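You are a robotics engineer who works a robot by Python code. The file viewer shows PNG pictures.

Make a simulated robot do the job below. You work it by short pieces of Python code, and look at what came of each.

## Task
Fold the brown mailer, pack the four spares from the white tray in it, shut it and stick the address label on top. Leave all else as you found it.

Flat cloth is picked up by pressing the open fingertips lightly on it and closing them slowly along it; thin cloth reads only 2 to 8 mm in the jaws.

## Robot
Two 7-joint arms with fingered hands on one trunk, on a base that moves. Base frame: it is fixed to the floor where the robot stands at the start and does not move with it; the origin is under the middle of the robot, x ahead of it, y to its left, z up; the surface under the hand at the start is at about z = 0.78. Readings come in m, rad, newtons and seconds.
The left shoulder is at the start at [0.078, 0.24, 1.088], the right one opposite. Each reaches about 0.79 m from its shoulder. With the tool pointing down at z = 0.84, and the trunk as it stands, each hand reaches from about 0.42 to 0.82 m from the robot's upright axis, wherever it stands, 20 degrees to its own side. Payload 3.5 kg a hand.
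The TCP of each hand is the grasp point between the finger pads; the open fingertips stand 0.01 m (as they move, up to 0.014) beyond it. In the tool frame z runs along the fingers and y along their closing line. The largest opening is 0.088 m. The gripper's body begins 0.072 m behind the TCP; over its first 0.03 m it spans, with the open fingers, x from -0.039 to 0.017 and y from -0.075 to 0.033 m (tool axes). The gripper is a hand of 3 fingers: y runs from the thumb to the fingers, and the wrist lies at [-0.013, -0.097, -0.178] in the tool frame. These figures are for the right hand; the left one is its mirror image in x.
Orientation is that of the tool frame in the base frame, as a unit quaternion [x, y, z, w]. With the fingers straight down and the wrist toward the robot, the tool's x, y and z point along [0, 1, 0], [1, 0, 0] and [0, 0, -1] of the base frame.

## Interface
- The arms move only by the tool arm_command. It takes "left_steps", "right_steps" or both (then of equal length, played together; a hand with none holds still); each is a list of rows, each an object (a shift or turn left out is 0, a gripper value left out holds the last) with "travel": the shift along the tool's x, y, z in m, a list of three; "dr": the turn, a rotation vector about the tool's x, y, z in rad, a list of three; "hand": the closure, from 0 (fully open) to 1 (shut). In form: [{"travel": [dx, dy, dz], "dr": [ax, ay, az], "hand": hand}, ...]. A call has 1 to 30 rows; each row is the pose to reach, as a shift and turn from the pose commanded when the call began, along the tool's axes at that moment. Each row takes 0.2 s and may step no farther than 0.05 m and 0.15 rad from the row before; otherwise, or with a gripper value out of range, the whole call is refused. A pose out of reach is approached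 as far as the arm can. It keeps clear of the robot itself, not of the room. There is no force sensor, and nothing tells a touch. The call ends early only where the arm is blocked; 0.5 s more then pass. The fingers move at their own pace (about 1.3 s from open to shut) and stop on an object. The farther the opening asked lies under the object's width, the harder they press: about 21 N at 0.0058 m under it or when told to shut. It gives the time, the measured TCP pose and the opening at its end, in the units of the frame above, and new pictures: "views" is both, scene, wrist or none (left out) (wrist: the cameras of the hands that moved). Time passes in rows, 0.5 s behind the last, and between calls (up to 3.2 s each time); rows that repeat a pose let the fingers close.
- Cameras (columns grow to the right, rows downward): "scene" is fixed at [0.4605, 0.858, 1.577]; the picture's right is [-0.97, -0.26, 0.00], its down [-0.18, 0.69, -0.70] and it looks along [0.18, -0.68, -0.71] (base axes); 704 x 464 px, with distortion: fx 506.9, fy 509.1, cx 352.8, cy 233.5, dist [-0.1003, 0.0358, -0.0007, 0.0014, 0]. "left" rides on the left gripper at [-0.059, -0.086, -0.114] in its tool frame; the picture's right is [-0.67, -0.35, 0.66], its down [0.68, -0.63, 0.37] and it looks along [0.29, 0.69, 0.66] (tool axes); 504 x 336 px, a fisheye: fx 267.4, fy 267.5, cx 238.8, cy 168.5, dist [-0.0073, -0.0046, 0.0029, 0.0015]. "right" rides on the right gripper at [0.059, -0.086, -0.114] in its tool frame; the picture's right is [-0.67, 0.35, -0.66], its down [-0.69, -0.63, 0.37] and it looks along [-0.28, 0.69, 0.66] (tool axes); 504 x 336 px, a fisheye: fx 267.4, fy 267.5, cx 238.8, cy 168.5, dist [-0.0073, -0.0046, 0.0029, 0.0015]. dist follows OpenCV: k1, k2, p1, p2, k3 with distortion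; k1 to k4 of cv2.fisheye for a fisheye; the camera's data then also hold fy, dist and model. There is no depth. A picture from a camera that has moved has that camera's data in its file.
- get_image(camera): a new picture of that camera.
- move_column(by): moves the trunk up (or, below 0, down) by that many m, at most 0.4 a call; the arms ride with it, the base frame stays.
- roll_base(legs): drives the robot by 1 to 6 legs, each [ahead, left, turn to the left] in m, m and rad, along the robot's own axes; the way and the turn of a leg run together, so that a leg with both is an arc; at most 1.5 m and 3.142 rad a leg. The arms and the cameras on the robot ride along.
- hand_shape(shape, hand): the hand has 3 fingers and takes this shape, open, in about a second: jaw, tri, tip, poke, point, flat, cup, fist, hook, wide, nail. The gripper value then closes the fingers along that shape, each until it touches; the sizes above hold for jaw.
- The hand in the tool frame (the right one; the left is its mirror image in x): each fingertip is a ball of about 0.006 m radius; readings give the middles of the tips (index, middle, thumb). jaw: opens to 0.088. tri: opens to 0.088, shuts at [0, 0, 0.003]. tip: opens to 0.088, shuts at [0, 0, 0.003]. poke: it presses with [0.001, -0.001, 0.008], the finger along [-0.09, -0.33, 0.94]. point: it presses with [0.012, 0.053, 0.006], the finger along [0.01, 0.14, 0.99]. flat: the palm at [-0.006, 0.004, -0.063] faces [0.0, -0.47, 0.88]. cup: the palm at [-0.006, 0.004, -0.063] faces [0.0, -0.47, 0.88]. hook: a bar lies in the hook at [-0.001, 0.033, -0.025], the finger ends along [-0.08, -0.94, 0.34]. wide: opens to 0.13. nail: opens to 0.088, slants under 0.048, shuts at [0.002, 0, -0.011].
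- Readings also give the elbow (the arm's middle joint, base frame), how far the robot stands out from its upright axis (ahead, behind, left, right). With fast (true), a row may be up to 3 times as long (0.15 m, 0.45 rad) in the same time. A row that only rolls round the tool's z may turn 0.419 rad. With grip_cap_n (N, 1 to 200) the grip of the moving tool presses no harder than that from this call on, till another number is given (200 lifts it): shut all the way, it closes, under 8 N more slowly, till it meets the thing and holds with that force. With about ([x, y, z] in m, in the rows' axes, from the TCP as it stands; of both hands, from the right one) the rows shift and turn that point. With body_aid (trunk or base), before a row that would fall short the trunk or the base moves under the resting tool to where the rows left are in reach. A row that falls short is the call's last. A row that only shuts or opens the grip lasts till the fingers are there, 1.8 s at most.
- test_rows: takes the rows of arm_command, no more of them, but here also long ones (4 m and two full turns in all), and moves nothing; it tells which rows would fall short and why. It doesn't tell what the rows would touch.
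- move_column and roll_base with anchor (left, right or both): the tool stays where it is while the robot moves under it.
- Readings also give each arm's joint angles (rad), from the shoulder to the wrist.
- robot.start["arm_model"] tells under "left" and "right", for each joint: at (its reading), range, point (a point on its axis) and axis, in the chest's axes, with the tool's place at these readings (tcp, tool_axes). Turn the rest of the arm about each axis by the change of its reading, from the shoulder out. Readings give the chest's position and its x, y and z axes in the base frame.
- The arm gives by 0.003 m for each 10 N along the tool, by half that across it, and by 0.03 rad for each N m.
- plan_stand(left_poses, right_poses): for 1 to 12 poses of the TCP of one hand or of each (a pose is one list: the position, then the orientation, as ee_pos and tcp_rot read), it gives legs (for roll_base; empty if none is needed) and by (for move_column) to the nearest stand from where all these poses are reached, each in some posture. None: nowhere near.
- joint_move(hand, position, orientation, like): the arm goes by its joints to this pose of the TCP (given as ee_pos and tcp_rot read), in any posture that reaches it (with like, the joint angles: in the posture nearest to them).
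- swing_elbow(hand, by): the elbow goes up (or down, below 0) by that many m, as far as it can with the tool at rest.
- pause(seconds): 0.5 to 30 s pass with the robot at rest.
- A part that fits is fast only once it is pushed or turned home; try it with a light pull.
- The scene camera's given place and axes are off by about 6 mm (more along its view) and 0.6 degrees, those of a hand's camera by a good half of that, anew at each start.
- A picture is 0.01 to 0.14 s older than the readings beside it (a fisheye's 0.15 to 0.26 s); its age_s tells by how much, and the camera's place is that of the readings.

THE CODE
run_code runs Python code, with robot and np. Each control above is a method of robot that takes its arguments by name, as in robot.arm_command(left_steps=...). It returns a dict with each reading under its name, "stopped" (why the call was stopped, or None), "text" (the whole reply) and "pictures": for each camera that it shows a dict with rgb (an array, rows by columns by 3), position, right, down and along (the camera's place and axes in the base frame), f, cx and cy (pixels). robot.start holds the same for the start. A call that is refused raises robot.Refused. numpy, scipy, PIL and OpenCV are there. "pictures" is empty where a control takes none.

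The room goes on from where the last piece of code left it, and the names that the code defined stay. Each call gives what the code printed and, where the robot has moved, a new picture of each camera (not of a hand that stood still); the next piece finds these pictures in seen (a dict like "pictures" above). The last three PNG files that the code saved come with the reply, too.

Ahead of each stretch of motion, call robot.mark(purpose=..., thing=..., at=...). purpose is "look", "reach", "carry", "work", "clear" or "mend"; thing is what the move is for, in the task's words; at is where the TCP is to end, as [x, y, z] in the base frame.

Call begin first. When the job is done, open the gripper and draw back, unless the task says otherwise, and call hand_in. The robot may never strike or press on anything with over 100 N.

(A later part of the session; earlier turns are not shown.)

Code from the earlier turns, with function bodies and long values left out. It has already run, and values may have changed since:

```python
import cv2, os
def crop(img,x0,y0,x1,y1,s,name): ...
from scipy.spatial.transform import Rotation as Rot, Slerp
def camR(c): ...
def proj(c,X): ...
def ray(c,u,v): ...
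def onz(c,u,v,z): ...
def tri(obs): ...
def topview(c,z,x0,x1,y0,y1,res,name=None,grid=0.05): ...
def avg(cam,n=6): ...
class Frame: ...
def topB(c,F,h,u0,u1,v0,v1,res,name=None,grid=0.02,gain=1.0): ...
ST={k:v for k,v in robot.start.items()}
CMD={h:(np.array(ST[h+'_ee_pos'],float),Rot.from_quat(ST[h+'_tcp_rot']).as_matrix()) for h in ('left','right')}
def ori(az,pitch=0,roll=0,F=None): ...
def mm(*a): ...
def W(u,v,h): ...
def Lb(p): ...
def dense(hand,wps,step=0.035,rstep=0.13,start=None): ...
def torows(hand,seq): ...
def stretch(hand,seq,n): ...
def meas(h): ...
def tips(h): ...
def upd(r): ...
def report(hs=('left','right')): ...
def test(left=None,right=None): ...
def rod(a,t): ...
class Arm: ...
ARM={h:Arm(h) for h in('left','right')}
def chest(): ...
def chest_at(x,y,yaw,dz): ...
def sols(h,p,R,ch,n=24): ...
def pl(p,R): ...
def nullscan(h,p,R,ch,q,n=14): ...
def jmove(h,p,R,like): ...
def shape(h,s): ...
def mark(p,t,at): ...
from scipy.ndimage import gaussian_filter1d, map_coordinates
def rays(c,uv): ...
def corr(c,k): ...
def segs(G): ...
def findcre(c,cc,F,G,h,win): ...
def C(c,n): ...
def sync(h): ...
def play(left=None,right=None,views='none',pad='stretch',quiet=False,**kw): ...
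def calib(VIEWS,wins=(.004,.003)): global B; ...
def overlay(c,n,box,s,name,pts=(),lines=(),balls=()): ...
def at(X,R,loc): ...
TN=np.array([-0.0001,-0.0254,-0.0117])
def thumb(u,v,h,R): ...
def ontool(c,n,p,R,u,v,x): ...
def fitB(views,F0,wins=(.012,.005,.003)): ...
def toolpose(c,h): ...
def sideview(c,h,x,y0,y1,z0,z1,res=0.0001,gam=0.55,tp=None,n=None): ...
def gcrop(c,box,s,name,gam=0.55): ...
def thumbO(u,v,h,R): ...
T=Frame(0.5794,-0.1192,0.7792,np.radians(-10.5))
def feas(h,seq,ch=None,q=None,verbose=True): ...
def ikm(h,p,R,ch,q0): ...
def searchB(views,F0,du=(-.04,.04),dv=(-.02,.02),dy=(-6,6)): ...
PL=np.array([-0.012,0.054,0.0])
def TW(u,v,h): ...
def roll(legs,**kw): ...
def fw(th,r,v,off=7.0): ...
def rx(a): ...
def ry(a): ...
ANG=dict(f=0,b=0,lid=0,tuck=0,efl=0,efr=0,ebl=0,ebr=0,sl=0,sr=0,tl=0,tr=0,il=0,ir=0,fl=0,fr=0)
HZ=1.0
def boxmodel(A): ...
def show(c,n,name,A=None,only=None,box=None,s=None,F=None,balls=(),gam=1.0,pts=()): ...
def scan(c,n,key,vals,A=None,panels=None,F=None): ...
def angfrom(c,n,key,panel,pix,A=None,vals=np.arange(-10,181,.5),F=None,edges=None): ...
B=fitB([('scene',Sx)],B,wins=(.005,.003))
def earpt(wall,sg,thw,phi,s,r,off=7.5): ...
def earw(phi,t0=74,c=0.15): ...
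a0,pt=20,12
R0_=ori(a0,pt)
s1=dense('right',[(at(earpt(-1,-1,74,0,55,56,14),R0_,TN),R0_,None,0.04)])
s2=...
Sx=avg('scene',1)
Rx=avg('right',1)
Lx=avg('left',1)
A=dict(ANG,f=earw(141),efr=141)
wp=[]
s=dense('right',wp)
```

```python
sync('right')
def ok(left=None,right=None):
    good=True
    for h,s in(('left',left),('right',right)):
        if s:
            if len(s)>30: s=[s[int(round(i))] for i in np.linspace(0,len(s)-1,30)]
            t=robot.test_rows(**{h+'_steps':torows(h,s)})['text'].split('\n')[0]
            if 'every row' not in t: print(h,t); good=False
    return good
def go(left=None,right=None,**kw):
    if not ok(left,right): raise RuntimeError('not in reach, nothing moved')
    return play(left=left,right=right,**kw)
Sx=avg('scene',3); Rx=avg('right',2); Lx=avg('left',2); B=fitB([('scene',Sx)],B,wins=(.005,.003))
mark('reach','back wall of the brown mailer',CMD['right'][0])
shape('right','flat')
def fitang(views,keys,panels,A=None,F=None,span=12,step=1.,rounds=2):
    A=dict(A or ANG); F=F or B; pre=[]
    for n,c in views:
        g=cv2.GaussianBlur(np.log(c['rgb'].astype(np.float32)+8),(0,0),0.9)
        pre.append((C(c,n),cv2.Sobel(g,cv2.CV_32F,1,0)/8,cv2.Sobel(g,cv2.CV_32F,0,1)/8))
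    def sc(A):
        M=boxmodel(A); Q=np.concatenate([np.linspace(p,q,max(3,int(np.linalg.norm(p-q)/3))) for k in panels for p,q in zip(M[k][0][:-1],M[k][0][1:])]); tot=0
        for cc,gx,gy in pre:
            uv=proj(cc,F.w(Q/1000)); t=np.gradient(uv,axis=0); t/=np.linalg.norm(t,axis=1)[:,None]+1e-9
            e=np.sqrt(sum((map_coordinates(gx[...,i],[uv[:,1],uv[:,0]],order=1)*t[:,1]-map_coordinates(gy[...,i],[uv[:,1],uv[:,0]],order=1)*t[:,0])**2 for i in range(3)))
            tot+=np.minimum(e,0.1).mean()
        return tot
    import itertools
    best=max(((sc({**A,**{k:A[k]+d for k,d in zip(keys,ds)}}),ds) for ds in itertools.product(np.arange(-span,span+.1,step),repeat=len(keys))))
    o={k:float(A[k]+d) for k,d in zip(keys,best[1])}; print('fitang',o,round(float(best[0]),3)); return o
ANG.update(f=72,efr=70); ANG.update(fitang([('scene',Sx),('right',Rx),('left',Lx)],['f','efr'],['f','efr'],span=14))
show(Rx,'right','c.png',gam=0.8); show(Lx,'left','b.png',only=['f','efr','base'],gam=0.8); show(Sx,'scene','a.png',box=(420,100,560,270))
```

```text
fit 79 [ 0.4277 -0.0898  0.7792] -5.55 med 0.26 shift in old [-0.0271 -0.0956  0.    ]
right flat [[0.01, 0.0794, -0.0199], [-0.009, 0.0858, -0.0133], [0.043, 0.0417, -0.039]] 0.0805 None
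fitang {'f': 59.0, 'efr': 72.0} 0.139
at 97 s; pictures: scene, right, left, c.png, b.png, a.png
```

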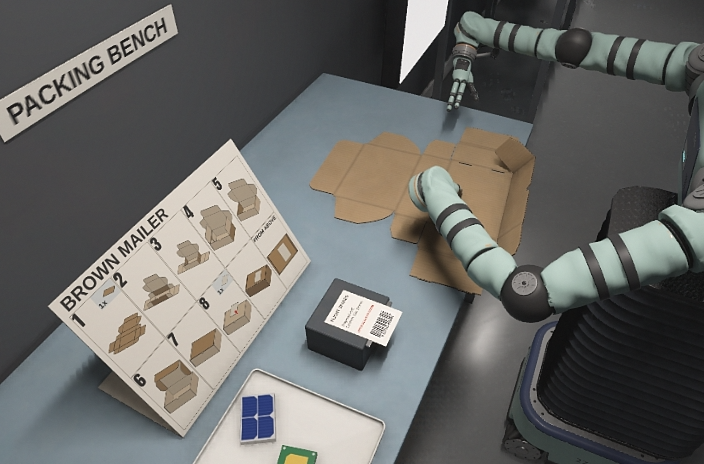

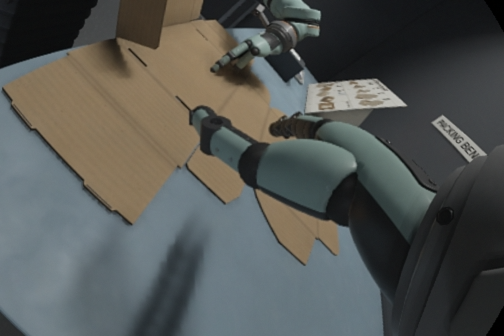

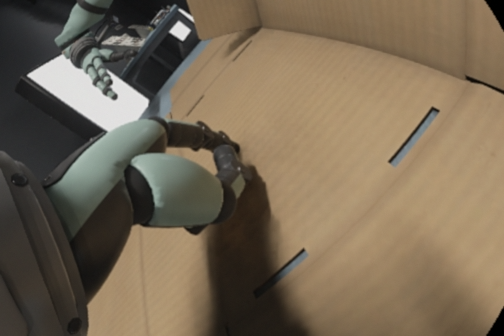

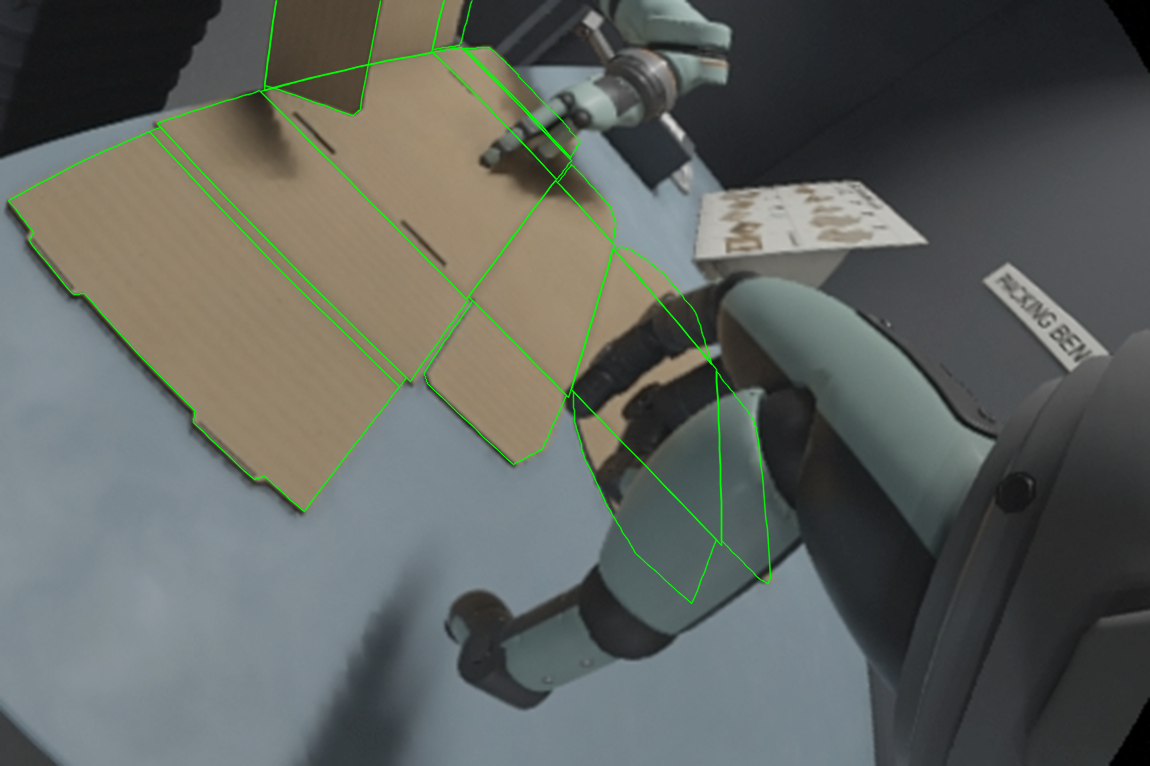

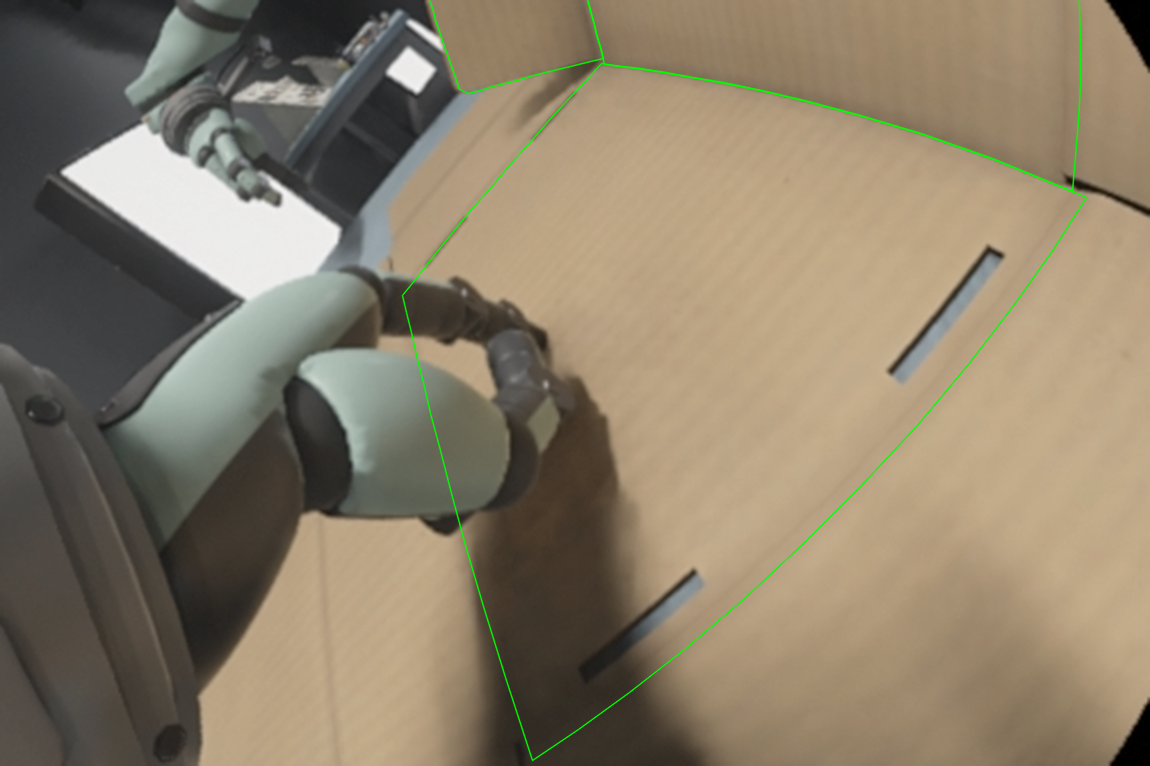

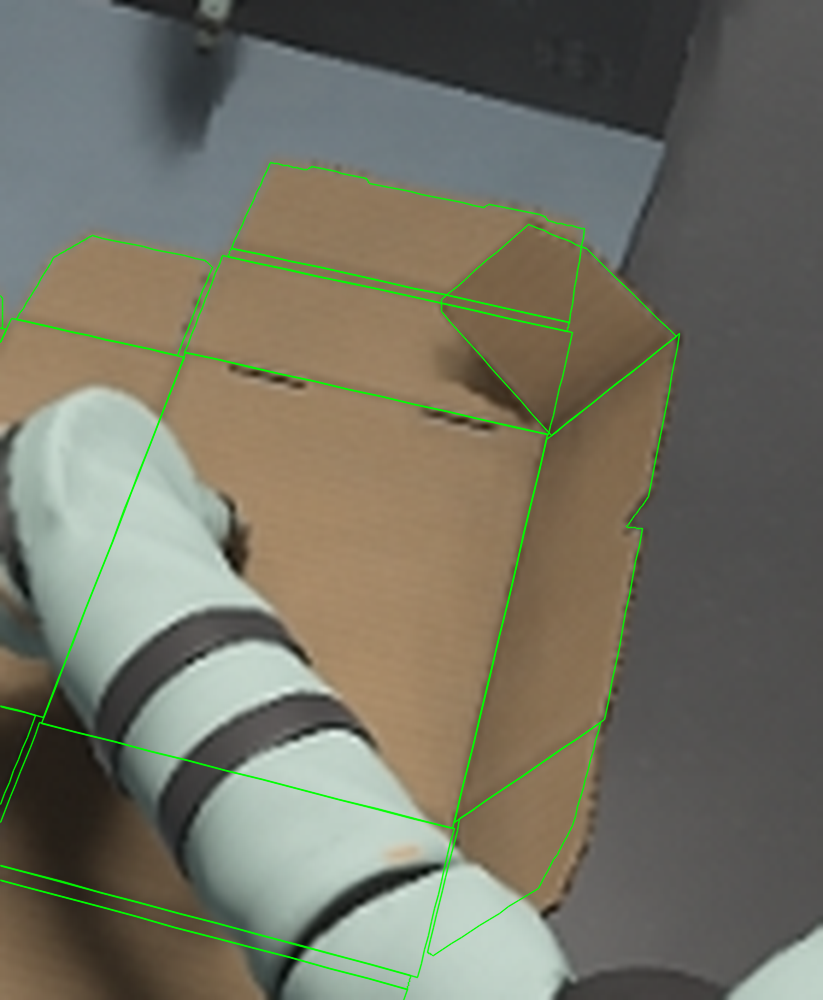

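```python
for t in(4,):
    r=robot.pause(seconds=t); upd(r)
    Sx=avg('scene',3); Rx=avg('right',2); Lx=avg('left',2)
    fitang([('scene',Sx),('right',Rx),('left',Lx)],['f','efr'],['f','efr'],span=14)
print(ST['right_fingertips']); report()
show(Rx,'right','c.png',gam=0.8,only=['f','efr','base'],box=(60,0,260,100))
```

```text
fitang {'f': 59.0, 'efr': 71.0} 0.14
[[0.01, 0.0802, -0.0207], [-0.0097, 0.0892, -0.0173], [0.0338, 0.0468, -0.0387]]
left tcpB [44.4 70.9 -0.8] meas-cmd(B,mm) [ 2.1 -1.4  4.7] rot err deg [-0.9  0.2  0.1] gap 0.0003 tipsB [[28.9, 19.9, 7.4], [53.4, 83.7, 46.6], [28.0, 49.4, 26.3]]
right tcpB [ 108.1 -282.    71.8] meas-cmd(B,mm) [0.2 0.2 0. ] rot err deg [-0.2  0.2  0.1] gap 0.0805 tipsB [[98.2, -207.9, 108.8], [117.9, -198.4, 107.4], [74.3, -244.3, 119.4]]
at 101 s; pictures: scene, left, c.png
```

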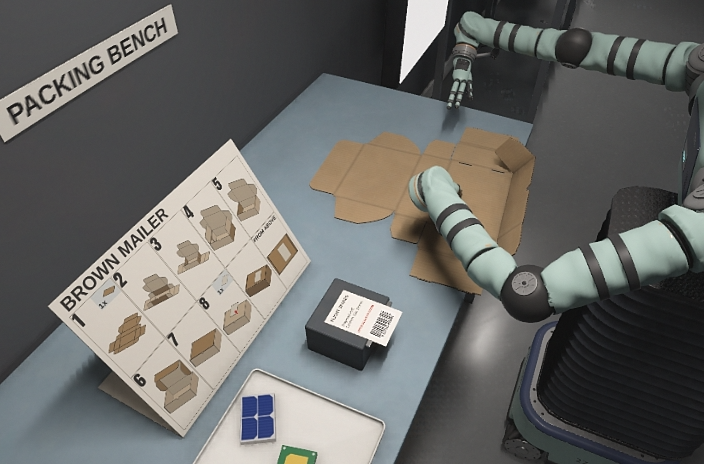

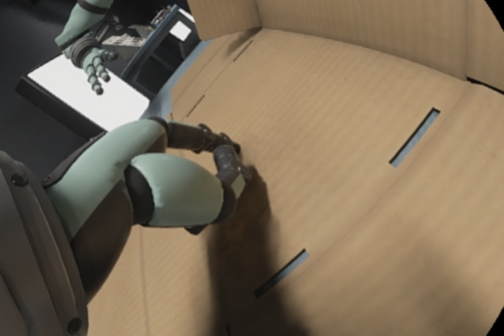

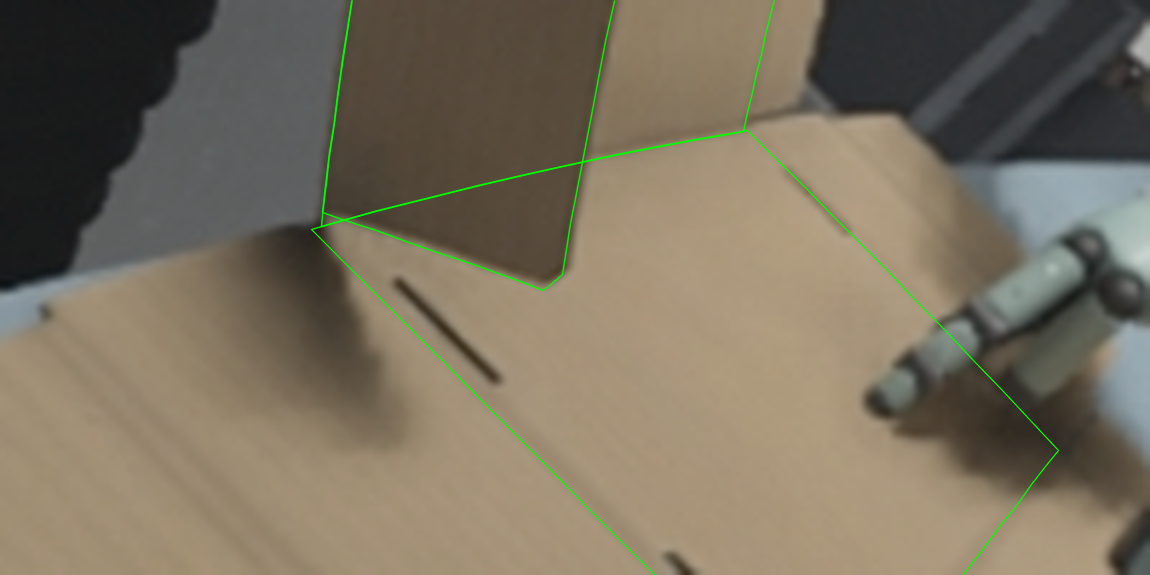

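```python
FI=np.array([0.010,0.0802,-0.0207]); FM=np.array([-0.0097,0.0892,-0.0173]); FTH=np.array([0.036,0.046,-0.039])
fd=np.array([0,0.88,0.47]); fd/=np.linalg.norm(fd)
def seg(a,b,r0,r1,n=5): return [(np.array(a)+(np.array(b)-np.array(a))*t,r0+(r1-r0)*t) for t in np.linspace(0,1,n)]
COMMON={'palm':seg([0,0.008,-0.062],[-0.008,-0.04,-0.105],.016,.024,3),'flange':[(np.array([-0.013,-0.064,-0.134]),.04)],'wrist':[(np.array([-0.013,-0.097,-0.178]),.052)],'cam':[(np.array([0.063,-0.093,-0.121]),.024)]}
HS={'flat':dict(COMMON,index=seg(FI,FI-fd*.08,.0065,.008),middle=seg(FM,FM-fd*.088,.0065,.008),thumb=seg(FTH,[0.018,-0.025,-0.085],.007,.012))}
from matplotlib.path import Path as MPath
```

```text
Traceback (most recent call last):
  File "code54", line 7, in <module>
    from matplotlib.path import Path as MPath
ModuleNotFoundError: No module named 'matplotlib'
at 101 s; pictures: none, as the robot has not moved
```

```python
FLAT=boxmodel({k:0 for k in ANG})
def pandist(Pb,M,k):
    """distance of box-frame points (mm) to a panel, signed: + on the inner side"""
    R,t=M[k][1]; q=(Pb-t)@R; poly=FLAT[k][0][:,:2].astype(np.float32)
    d=np.array([max(0,-cv2.pointPolygonTest(poly,(float(a),float(b)),True)) for a,b in q[:,:2]])
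    return np.hypot(d,q[:,2]-HZ),q[:,2]-HZ,d
def clear(hand,shp,p,R,A,skip=(),panels=None,F=None):
    F=F or B; M=boxmodel(A); out={}
    for part,sp in (HS[shp] if isinstance(shp,str) else shp).items():
        if part in skip: continue
        L=np.array([a for a,b in sp])*([-1,1,1] if hand=='left' else [1,1,1]); rr=np.array([b for a,b in sp])*1000
        Pw=p+L@R.T; Pb=F.l(Pw)*1000; Pt=T.l(Pw)*1000
        ont=(Pt[:,0]>-224-rr)&(Pt[:,1]>-383-rr); best=(np.where(ont,Pt[:,2]-rr,999).min(),'table')
        for k in panels or M:
            d=(pandist(Pb,M,k)[0]-rr-0.8).min()
            if d<best[0]: best=(d,k)
        out[part]=(int(round(best[0])),best[1])
    return out
def bw(th,r,v,off=7.0):
    a=np.radians(th); return W(79.1+r*np.cos(a)+off*np.sin(a),v,1+r*np.sin(a)-off*np.cos(a))
def backpose(th,rho,beta,p,r=58,v=-108,off=7.3):
    R=B.R@ry(-rho)@Rot.from_euler('z',beta,degrees=True).as_matrix()@B.R.T@ori(90,p)
    a=np.radians(th); n=B.R@np.array([np.sin(a),0,-np.cos(a)])
    P=at(bw(th,r,v,off),R,FI); dm=(R@(FM-FI))@n
    return P-min(0,dm)*n,R
KEY=[(18,12,0,17),(30,25,0,24),(45,40,4,29),(60,54,9,31),(75,68,14,31),(90,82,18,31),(105,95,20,31),(120,108,20,31),(138,124,20,31)]
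for k in KEY:
    p,R=backpose(*k); print(k,clear('right','flat',p,R,dict(ANG,b=k[0])))
rp=np.array(ST['robot x, y, heading'])
for dx in(0,0.03,0.05):
  for dz in(0,-0.08,-0.15):
    o=B.w([-0.5+dx,0,0]); ch=chest_at(o[0],o[1],B.yaw,dz); q=np.array(ST['right_joint angles']); out=[]
    for k in KEY:
        p,R=backpose(*k); q,e,P=ARM['right'].ik(p,R,q,ch,center=0.2,it=60,mg=0.0); m=np.minimum(q-ARM['right'].rng[:,0],ARM['right'].rng[:,1]-q)
        out.append('X%.0f'%(e*1000) if e>1e-3 else '%.2f(%d)'%(m.min(),m.argmin()+1))
    print(dx,dz,out,q.round(2),P[3].round(2))
print(B.l([rp[0],rp[1],0.78]),np.degrees(rp[2]-B.yaw))
```

```text
(18, 12, 0, 17) {'palm': (-5, 'ebr'), 'flange': (42, 'table'), 'wrist': (61, 'table'), 'cam': (21, 'table'), 'index': (-8, 'ebr'), 'middle': (-4, 'ebr'), 'thumb': (-5, 'ebr')}
(30, 25, 0, 24) {'palm': (-11, 'ebr'), 'flange': (34, 'table'), 'wrist': (46, 'table'), 'cam': (-4, 'table'), 'index': (-7, 'ebr'), 'middle': (-2, 'ebr'), 'thumb': (-8, 'ebr')}
(45, 40, 4, 29) {'palm': (-4, 'ebr'), 'flange': (42, 'table'), 'wrist': (50, 'table'), 'cam': (-9, 'table'), 'index': (0, 'b'), 'middle': (0, 'b'), 'thumb': (-6, 'ebr')}
(60, 54, 9, 31) {'palm': (3, 'ebr'), 'flange': (62, 'table'), 'wrist': (69, 'table'), 'cam': (5, 'table'), 'index': (0, 'b'), 'middle': (0, 'b'), 'thumb': (-3, 'ebr')}
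(75, 68, 14, 31) {'palm': (8, 'ebr'), 'flange': (60, 'fr'), 'wrist': (92, 'table'), 'cam': (27, 'table'), 'index': (0, 'b'), 'middle': (0, 'b'), 'thumb': (-2, 'ebr')}
(90, 82, 18, 31) {'palm': (11, 'ebr'), 'flange': (53, 'fr'), 'wrist': (90, 'fr'), 'cam': (46, 'table'), 'index': (0, 'b'), 'middle': (0, 'b'), 'thumb': (-1, 'ebr')}
(105, 95, 20, 31) {'palm': (13, 'ebr'), 'flange': (49, 'fr'), 'wrist': (86, 'fr'), 'cam': (54, 'table'), 'index': (0, 'b'), 'middle': (1, 'b'), 'thumb': (-1, 'ebr')}
(120, 108, 20, 31) {'palm': (14, 'ebr'), 'flange': (49, 'fr'), 'wrist': (86, 'table'), 'cam': (50, 'table'), 'index': (0, 'b'), 'middle': (1, 'b'), 'thumb': (-1, 'ebr')}
(138, 124, 20, 31) {'palm': (14, 'ebr'), 'flange': (50, 'fr'), 'wrist': (53, 'table'), 'cam': (38, 'table'), 'index': (0, 'b'), 'middle': (2, 'b'), 'thumb': (-1, 'ebr')}
0 0 ['0.16(4)', '0.44(4)', '0.48(4)', '0.67(2)', '0.67(2)', '0.68(2)', '0.66(7)', '0.42(7)', '0.09(7)'] [ 0.5  -0.01  0.44  1.71  1.84 -1.7  -2.91] [ 0.09 -0.29  0.81]
0 -0.08 ['0.71(4)', '0.80(2)', '0.76(2)', '0.76(2)', '0.78(2)', '0.80(2)', '0.78(2)', '0.67(7)', '0.34(7)'] [ 0.55  0.13  0.35  1.87  1.84 -1.62 -2.66] [ 0.11 -0.33  0.74]
0 -0.15 ['0.77(5)', '0.85(5)', '0.83(2)', '0.82(5)', '0.83(5)', '0.88(5)', '0.86(4)', '0.70(4)', '0.56(7)'] [ 0.65  0.26  0.3   1.95  1.84 -1.57 -2.44] [ 0.14 -0.36  0.69]
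0.03 0 ['0.76(4)', '0.75(2)', '0.70(2)', '0.70(2)', '0.72(2)', '0.72(2)', '0.68(2)', '0.46(7)', '0.12(7)'] [ 0.4  -0.01  0.4   1.83  1.87 -1.69 -2.88] [ 0.09 -0.3   0.8 ]
0.03 -0.08 ['0.80(5)', '0.85(2)', '0.80(2)', '0.80(2)', '0.83(2)', '0.84(2)', '0.76(4)', '0.63(4)', '0.38(7)'] [ 0.46  0.14  0.32  1.98  1.85 -1.59 -2.62] [ 0.11 -0.34  0.73]
0.03 -0.15 ['0.70(5)', '0.78(5)', '0.77(5)', '0.75(5)', '0.79(5)', '0.85(5)', '0.72(4)', '0.57(4)', '0.45(4)'] [ 0.57  0.29  0.28  2.07  1.85 -1.53 -2.4 ] [ 0.14 -0.38  0.68]
0.05 0 ['0.88(5)', '0.78(2)', '0.73(2)', '0.72(2)', '0.74(2)', '0.74(2)', '0.70(2)', '0.48(7)', '0.14(7)'] [ 0.33 -0.01  0.38  1.9   1.88 -1.68 -2.86] [ 0.09 -0.3   0.79]
0.05 -0.08 ['0.77(5)', '0.83(5)', '0.81(5)', '0.80(5)', '0.84(5)', '0.84(4)', '0.67(4)', '0.55(4)', '0.40(7)'] [ 0.4   0.15  0.31  2.06  1.86 -1.58 -2.61] [ 0.12 -0.34  0.72]
0.05 -0.15 ['0.68(5)', '0.75(5)', '0.74(5)', '0.73(5)', '0.77(5)', '0.80(4)', '0.63(4)', '0.49(4)', '0.37(4)'] [ 0.51  0.31  0.27  2.14  1.85 -1.51 -2.37] [ 0.15 -0.39  0.68]
[-0.4993  0.0489  0.0008] -4.988933637496367
at 101 s; pictures: none, as the robot has not moved
```

```python
PR=np.array([0.012,0.054,0.0]); pdn=np.array([0.01,0.14,0.99])
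HS['point']=dict(COMMON,index=seg(PR,PR-pdn*.08,.006,.009),thumb=seg([0.015,0.027,-0.023],[0.016,0.005,-0.036],.007,.008,2)+seg([0.016,0.005,-0.036],[0.012,-0.03,-0.085],.008,.013,4),middle=seg([-0.008,-0.006,-0.049],[-0.008,0.03,-0.038],.007,.008,3)+seg([-0.008,0.03,-0.038],[-0.008,0.04,-0.08],.008,.009,3))
for az in(-35,-50,-65):
    for pt in(8,16):
        R=ori(az,pt); p=at(W(-5,0,7.5),R,PL); print(az,pt,{k:v for k,v in clear('left','point',p,R,dict(ANG,b=138)).items() if v[0]<15},ikm('left',p,R,chest(),ST['left_joint angles']))
KEY=[(14,0,-6,15),(24,6,-3,18),(36,16,2,22),(48,29,8,26),(61,44,14,29),(75,62,18,31),(90,80,20,31),(105,95,20,31),(120,107,20,31),(138,122,20,31)]
for k in KEY:
    p,R=backpose(*k); print(k,{a:b for a,b in clear('right','flat',p,R,dict(ANG,b=k[0])).items() if b[0]<25},ikm('right',p,R,chest(),ST['right_joint angles']))
for az,u,v in[(80,128,-210),(75,130,-210),(70,130,-210),(80,134,-160),(75,134,-160)]:
    R=ori(az,15); p=at(W(u,v,13),R,FI); print(az,u,v,clear('right','flat',p,R,ANG),ikm('right',p,R,chest(),ST['right_joint angles']))
```

```text
-35 8 {'palm': (10, 'lid'), 'flange': (-11, 'lid'), 'wrist': (-27, 'tuck'), 'index': (-4, 'lid'), 'middle': (-10, 'lid')} 0.39(4)
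-35 16 {'palm': (7, 'f'), 'flange': (-4, 'f'), 'wrist': (5, 'tuck'), 'index': (0, 'base'), 'thumb': (10, 'f'), 'middle': (-1, 'lid')} 0.38(4)
-50 8 {'palm': (-5, 'lid'), 'flange': (-30, 'fl'), 'wrist': (-26, 'fl'), 'index': (-6, 'lid'), 'middle': (-4, 'lid')} 0.45(4)
-50 16 {'palm': (12, 'lid'), 'flange': (-9, 'fl'), 'wrist': (-17, 'fl'), 'index': (0, 'base'), 'thumb': (13, 'base'), 'middle': (-8, 'lid')} 0.45(4)
-65 8 {'palm': (-23, 'lid'), 'flange': (-29, 'fl'), 'wrist': (-23, 'fl'), 'index': (-10, 'lid'), 'thumb': (11, 'lid'), 'middle': (-4, 'lid')} 0.58(4)
-65 16 {'palm': (-8, 'fl'), 'flange': (-34, 'fl'), 'wrist': (-45, 'fl'), 'cam': (-5, 'efl'), 'index': (-4, 'lid'), 'thumb': (13, 'base'), 'middle': (-5, 'lid')} 0.58(4)
(14, 0, -6, 15) {'palm': (-4, 'ebr'), 'index': (-6, 'ebr'), 'middle': (-5, 'ebr'), 'thumb': (1, 'ebr')} X21
(24, 6, -3, 18) {'palm': (-8, 'ebr'), 'index': (-8, 'ebr'), 'middle': (-3, 'ebr'), 'thumb': (0, 'ebr')} X22
(36, 16, 2, 22) {'palm': (-6, 'ebr'), 'cam': (20, 'table'), 'index': (-8, 'ebr'), 'middle': (3, 'ebr'), 'thumb': (-3, 'ebr')} X24
(48, 29, 8, 26) {'palm': (1, 'ebr'), 'cam': (16, 'table'), 'index': (0, 'ebr'), 'middle': (5, 'b'), 'thumb': (-10, 'ebr')} X25
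(61, 44, 14, 29) {'palm': (8, 'ebr'), 'index': (0, 'b'), 'middle': (4, 'b'), 'thumb': (-5, 'ebr')} X11
(75, 62, 18, 31) {'palm': (12, 'ebr'), 'index': (0, 'b'), 'middle': (2, 'b'), 'thumb': (-1, 'ebr')} 0.69(4)
(90, 80, 20, 31) {'palm': (13, 'ebr'), 'index': (0, 'b'), 'middle': (1, 'b'), 'thumb': (-1, 'ebr')} 0.72(2)
(105, 95, 20, 31) {'palm': (13, 'ebr'), 'index': (0, 'b'), 'middle': (1, 'b'), 'thumb': (-1, 'ebr')} 0.62(7)
(120, 107, 20, 31) {'palm': (14, 'ebr'), 'index': (0, 'b'), 'middle': (2, 'b'), 'thumb': (-1, 'ebr')} 0.43(7)
(138, 122, 20, 31) {'palm': (15, 'ebr'), 'index': (0, 'b'), 'middle': (3, 'b'), 'thumb': (-2, 'ebr')} 0.16(7)
80 128 -210 {'palm': (18, 'table'), 'flange': (45, 'table'), 'wrist': (67, 'table'), 'cam': (41, 'table'), 'index': (7, 'table'), 'middle': (6, 'table'), 'thumb': (15, 'table')} X32
75 130 -210 {'palm': (18, 'table'), 'flange': (45, 'table'), 'wrist': (67, 'table'), 'cam': (41, 'table'), 'index': (7, 'table'), 'middle': (6, 'table'), 'thumb': (15, 'table')} X14
70 130 -210 {'palm': (18, 'table'), 'flange': (45, 'table'), 'wrist': (67, 'table'), 'cam': (41, 'table'), 'index': (7, 'table'), 'middle': (6, 'table'), 'thumb': (15, 'table')} 0.43(4)
80 134 -160 {'palm': (18, 'table'), 'flange': (45, 'table'), 'wrist': (67, 'table'), 'cam': (41, 'table'), 'index': (5, 'ebr'), 'middle': (4, 'ebr'), 'thumb': (13, 'ebr')} X21
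75 134 -160 {'palm': (18, 'table'), 'flange': (45, 'table'), 'wrist': (67, 'table'), 'cam': (41, 'table'), 'index': (5, 'ebr'), 'middle': (4, 'ebr'), 'thumb': (13, 'ebr')} 0.31(4)
at 101 s; pictures: none, as the robot has not moved
```

```python
Rl=ori(-85,8)
sl=dense('left',[(at(W(25,35,28),Rl,PL),Rl,0,0.025),(at(W(-30,150,35),Rl,PL),Rl,0,0.04),(at(W(-66,240,30),Rl,PL),Rl,0,0.04)])
print([ {k:v for k,v in clear('left','point',p,R,dict(ANG,efl=-7)).items() if v[0]<15} for p,R,g in sl])
mark('reach','overhang of the brown mailer',sl[-1][0])
go(left=sl)
rp=np.array(ST['robot x, y, heading']); tgt=B.w([-0.47,0,0]); dth=B.yaw-rp[2]
dl=Rot.from_euler('z',-(rp[2]+dth/2)).apply(tgt-[rp[0],rp[1],tgt[2]]); print(dl,dth)
r=roll([[float(dl[0]),float(dl[1]),float(dth)]]); sync('left'); sync('right'); report()
Sx=avg('scene',3); Rx=avg('right',2); Lx=avg('left',2); fitB([('left',Lx)],B,wins=(.005,.003)); fitB([('right',Rx)],B,wins=(.005,.003)); B=fitB([('scene',Sx)],B,wins=(.005,.003))
show(Lx,'left','b.png',gam=0.8)
```

```text
[{'index': (7, 'base')}, {}, {}, {}, {}, {}, {}, {}, {}]
EXTRA ["left joints allow a turn about the tool's z of: [3.665, -0.524]"]
left tcpB [-58.6 295.7  24.6] meas-cmd(B,mm) [0.1 1.4 2.1] rot err deg [ 0.  -0.4  0. ] gap 0.0003 tipsB [[-66.8, 244.1, 31.8], [-52.2, 309.0, 72.2], [-71.5, 271.4, 51.2]]
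[ 0.0314 -0.0476  0.    ] 0.08707331813780884
None [-0.0394, -0.0469, -0.094] []
left tcpB [-52.3 280.6  25.5] meas-cmd(B,mm) [0. 0. 0.] rot err deg [0. 0. 0.] gap 0.0003 tipsB [[-56.0, 228.5, 32.7], [-47.0, 294.4, 73.1], [-63.1, 255.3, 52.1]]
right tcpB [ 163.6 -278.3   71.4] meas-cmd(B,mm) [0. 0. 0.] rot err deg [0. 0. 0.] gap 0.0805 tipsB [[147.4, -205.3, 108.4], [166.2, -194.2, 106.9], [126.7, -243.6, 119.1]]
fit 22 [ 0.433  -0.0155  0.7792] -5.12 med 0.54 shift in old [-1.9692 74.3836  0.    ]
fit 70 [ 0.4272 -0.0847  0.7792] -5.19 med 0.55 shift in old [-1.0682  4.9651  0.    ]
fit 105 [ 0.4278 -0.0897  0.7792] -5.56 med 0.26 shift in old [0.0592 0.043  0.    ]
at 105 s; pictures: scene, right, left, b.png
```

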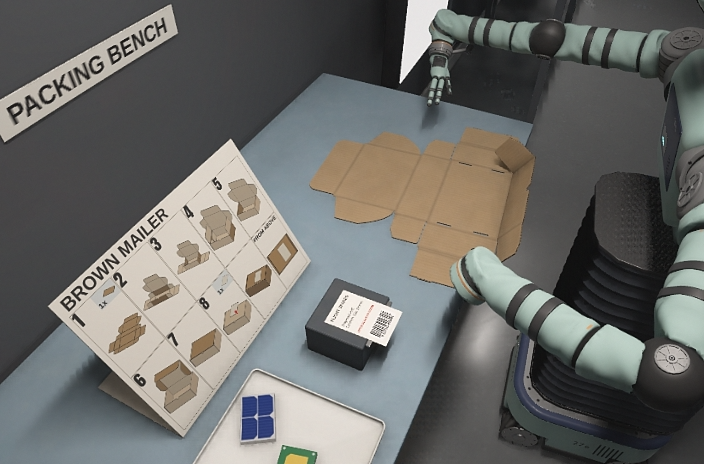

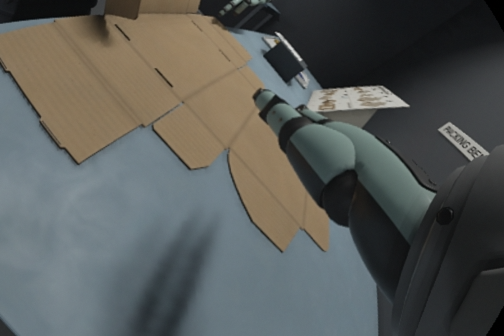

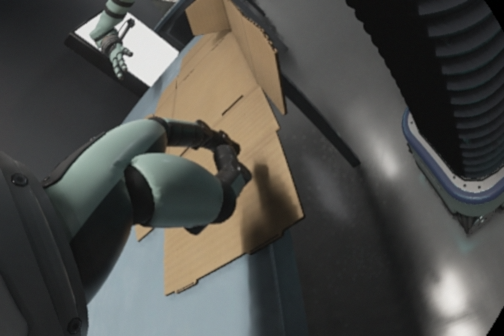

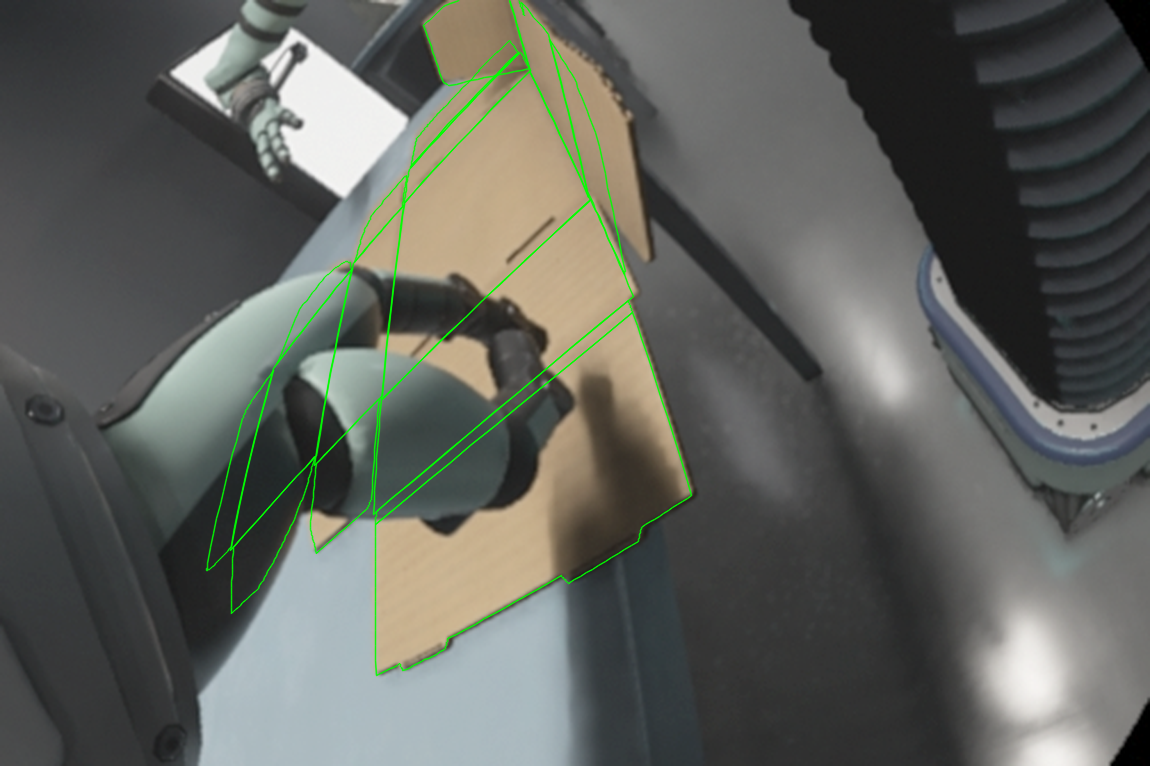

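```python
ANG['efl']=-12
Rl=ori(-85,8); Rr=ori(82,15)
sl=dense('left',[(at(W(-70,230,14),Rl,PL),Rl,0,0.012),(at(W(-70,230,0.5),Rl,PL),Rl,0,0.003)])
sr=dense('right',[(at(W(133,-217,30),Rr,FI),Rr,0,0.03),(at(W(133,-216,13),Rr,FI),Rr,0,0.01)])
mark('work','brown mailer, tipping its rear up',sl[-1][0])
r=go(left=sl,right=sr,pad='hold')
Sx=avg('scene',2); Rx=avg('right',2); show(Rx,'right','c.png',gam=0.8); show(Sx,'scene','a.png',box=(300,60,570,320))
```

```text
EXTRA ["left joints allow a turn about the tool's z of: [3.491, -0.698]", "right joints allow a turn about the tool's z of: [3.142, -0.175]"]
left tcpB [-64.6 283.7  -5. ] meas-cmd(B,mm) [-1.9 -0.6  2. ] rot err deg [-0.8 -0.  -0.1] gap 0.0003 tipsB [[-72.2, 230.2, 4.7], [-57.8, 297.7, 42.4], [-77.4, 259.8, 22.0]]
right tcpB [ 129.2 -287.7  -27.4] meas-cmd(B,mm) [-3.7  1.1  0.4] rot err deg [-0.1 -0.2 -0. ] gap 0.0805 tipsB [[129.2, -214.8, 13.2], [150.0, -208.1, 12.4], [100.5, -248.1, 21.9]]
at 107 s; pictures: scene, right, left, c.png, a.png
```

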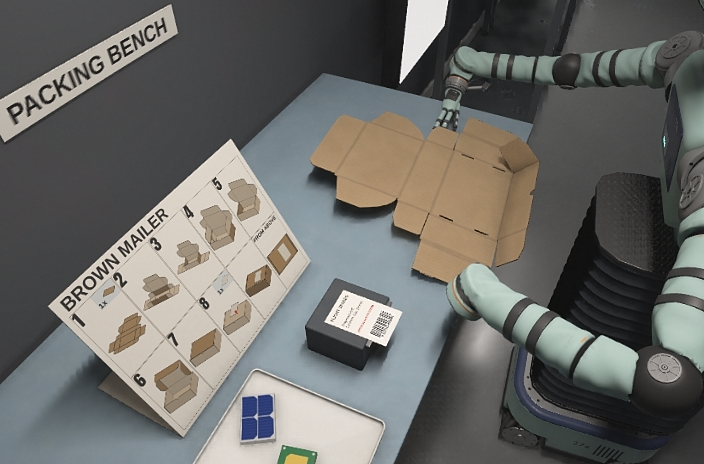

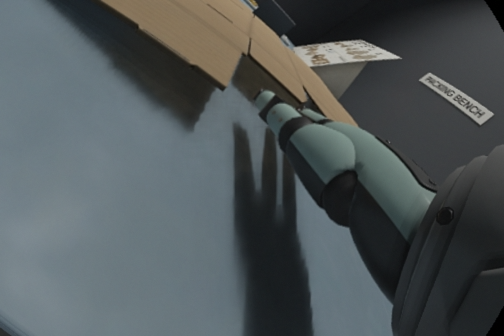

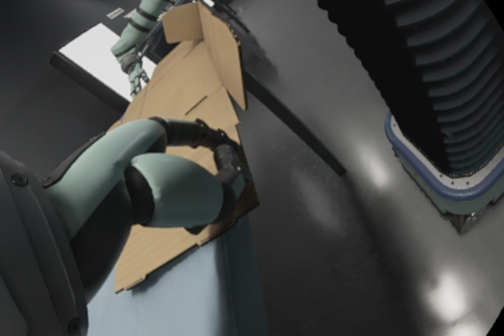

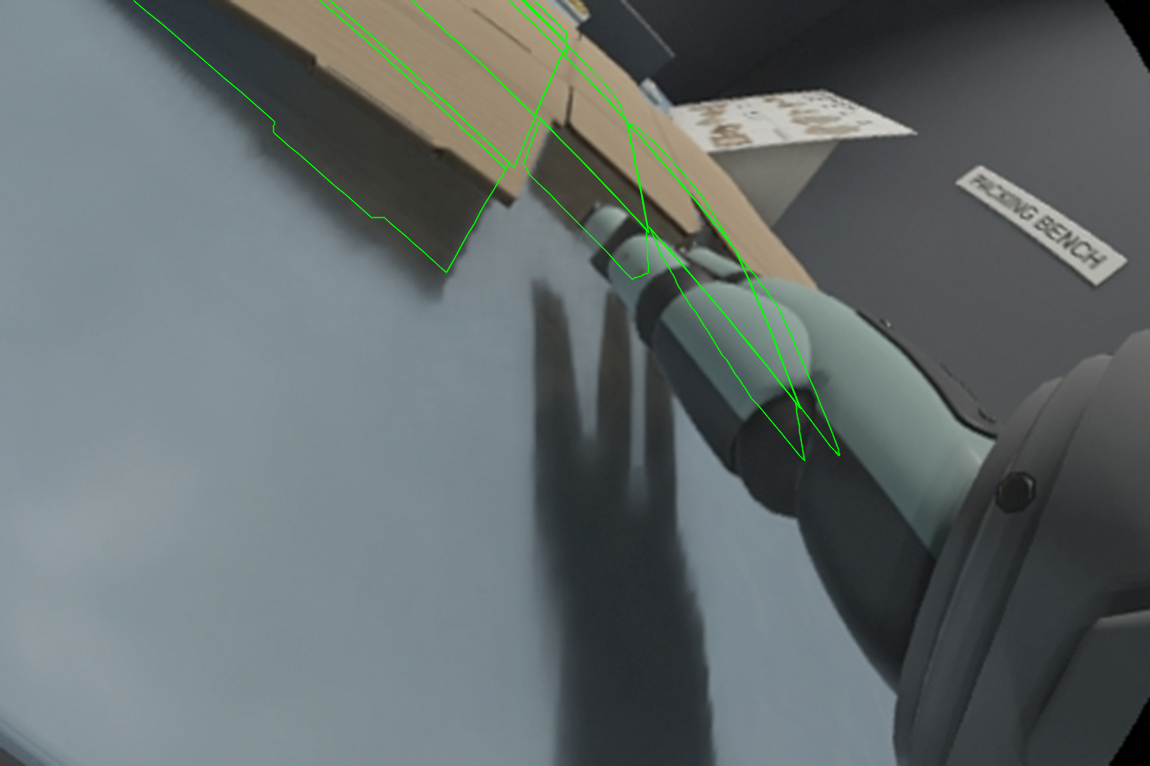

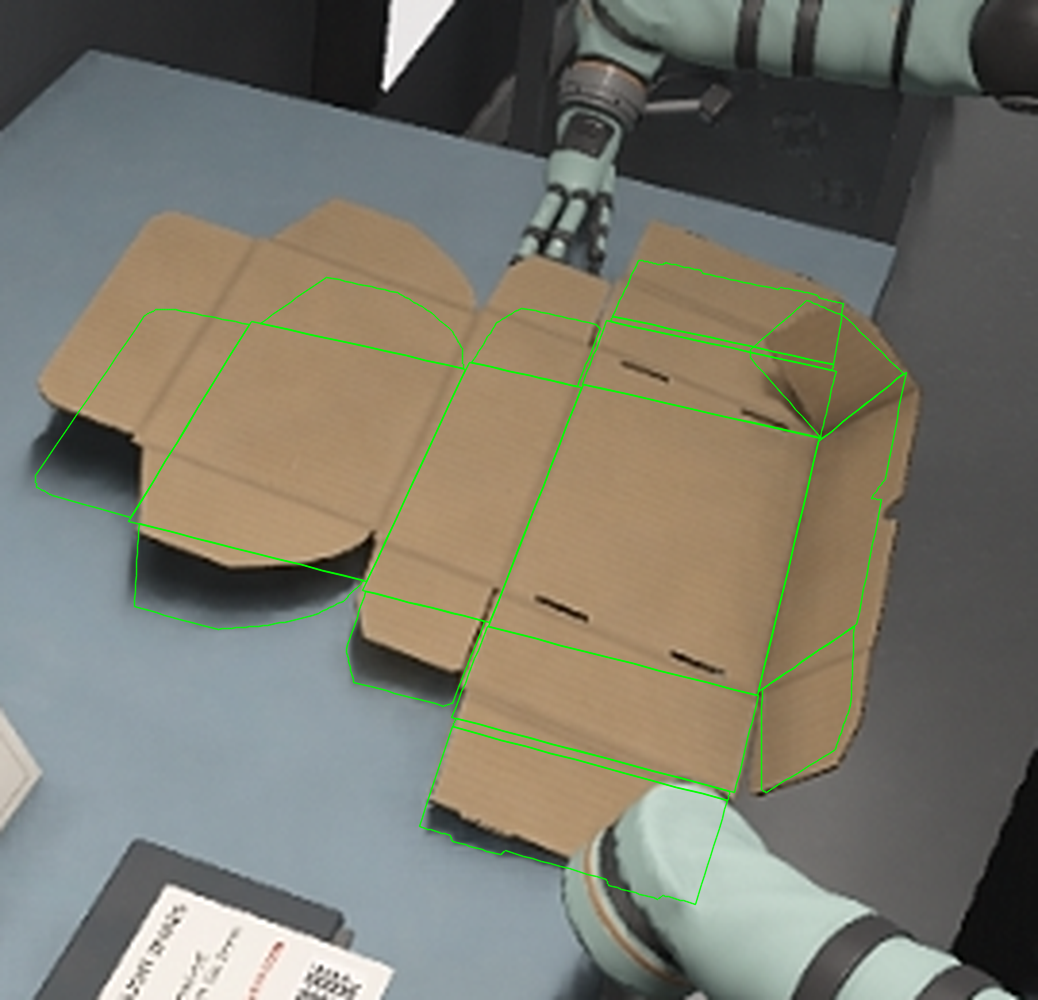

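```python
Rr=ori(84,15)
sr=dense('right',[(at(W(139,-111,12),Rr,FI),Rr,0,0.02)])
mark('reach','back wall of the brown mailer',sr[-1][0])
r=go(right=sr)
Rl=ori(-38,12)
sl=dense('left',[(at(W(-68,230,10),ori(-85,8),PL),ori(-85,8),0,0.005),(at(W(-55,222,32),ori(-85,8),PL),ori(-85,8),0,0.03),(at(W(-20,150,45),ori(-72,9),PL),ori(-72,9),0,0.04),(at(W(-5,15,38),ori(-42,12),PL),ori(-42,12),0,0.04),(at(W(-5,0,24),Rl,PL),Rl,0,0.02)])
print([ {k:v for k,v in clear('left','point',p,R,ANG).items() if v[0]<15} for p,R,g in sl])
mark('reach','base panel of the brown mailer',at(W(-5,0,2),Rl,PL))
sl+=dense('left',[(at(W(-5,0,2),Rl,PL),Rl,0,0.006)],start=sl[-1][:2])
r=go(left=sl)
Sx=avg('scene',2); Rx=avg('right',2); Lx=avg('left',2); A=dict(ANG,b=16)
show(Rx,'right','c.png',A,gam=0.8); show(Sx,'scene','a.png',A,box=(300,60,570,320)); show(Lx,'left','b.png',A,gam=0.8)
```

```text
EXTRA ["right joints allow a turn about the tool's z of: [3.491, -0.349]"]
right tcpB [ 138.2 -181.5  -28.9] meas-cmd(B,mm) [-3.2  2.2 -0.1] rot err deg [-0.2 -0.4 -0.3] gap 0.0805 tipsB [[135.9, -108.6, 11.6], [156.6, -101.3, 10.7], [108.2, -142.7, 20.2]]
[{'index': (-3, 'il')}, {'index': (2, 'il')}, {}, {}, {}, {}, {}, {}, {}, {}, {}, {}]
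EXTRA ["left joints allow a turn about the tool's z of: [5.061, -1.222]"]
left tcpB [-40.2  41.3  -6. ] meas-cmd(B,mm) [-1.  -0.6  3.2] rot err deg [-1.  -0.8  0. ] gap 0.0 tipsB [[-3.3, -2.9, 8.9], [-48.5, 58.2, 40.2], [-33.0, 17.1, 22.8]]
at 113 s; pictures: scene, right, left, c.png, a.png, b.png
```

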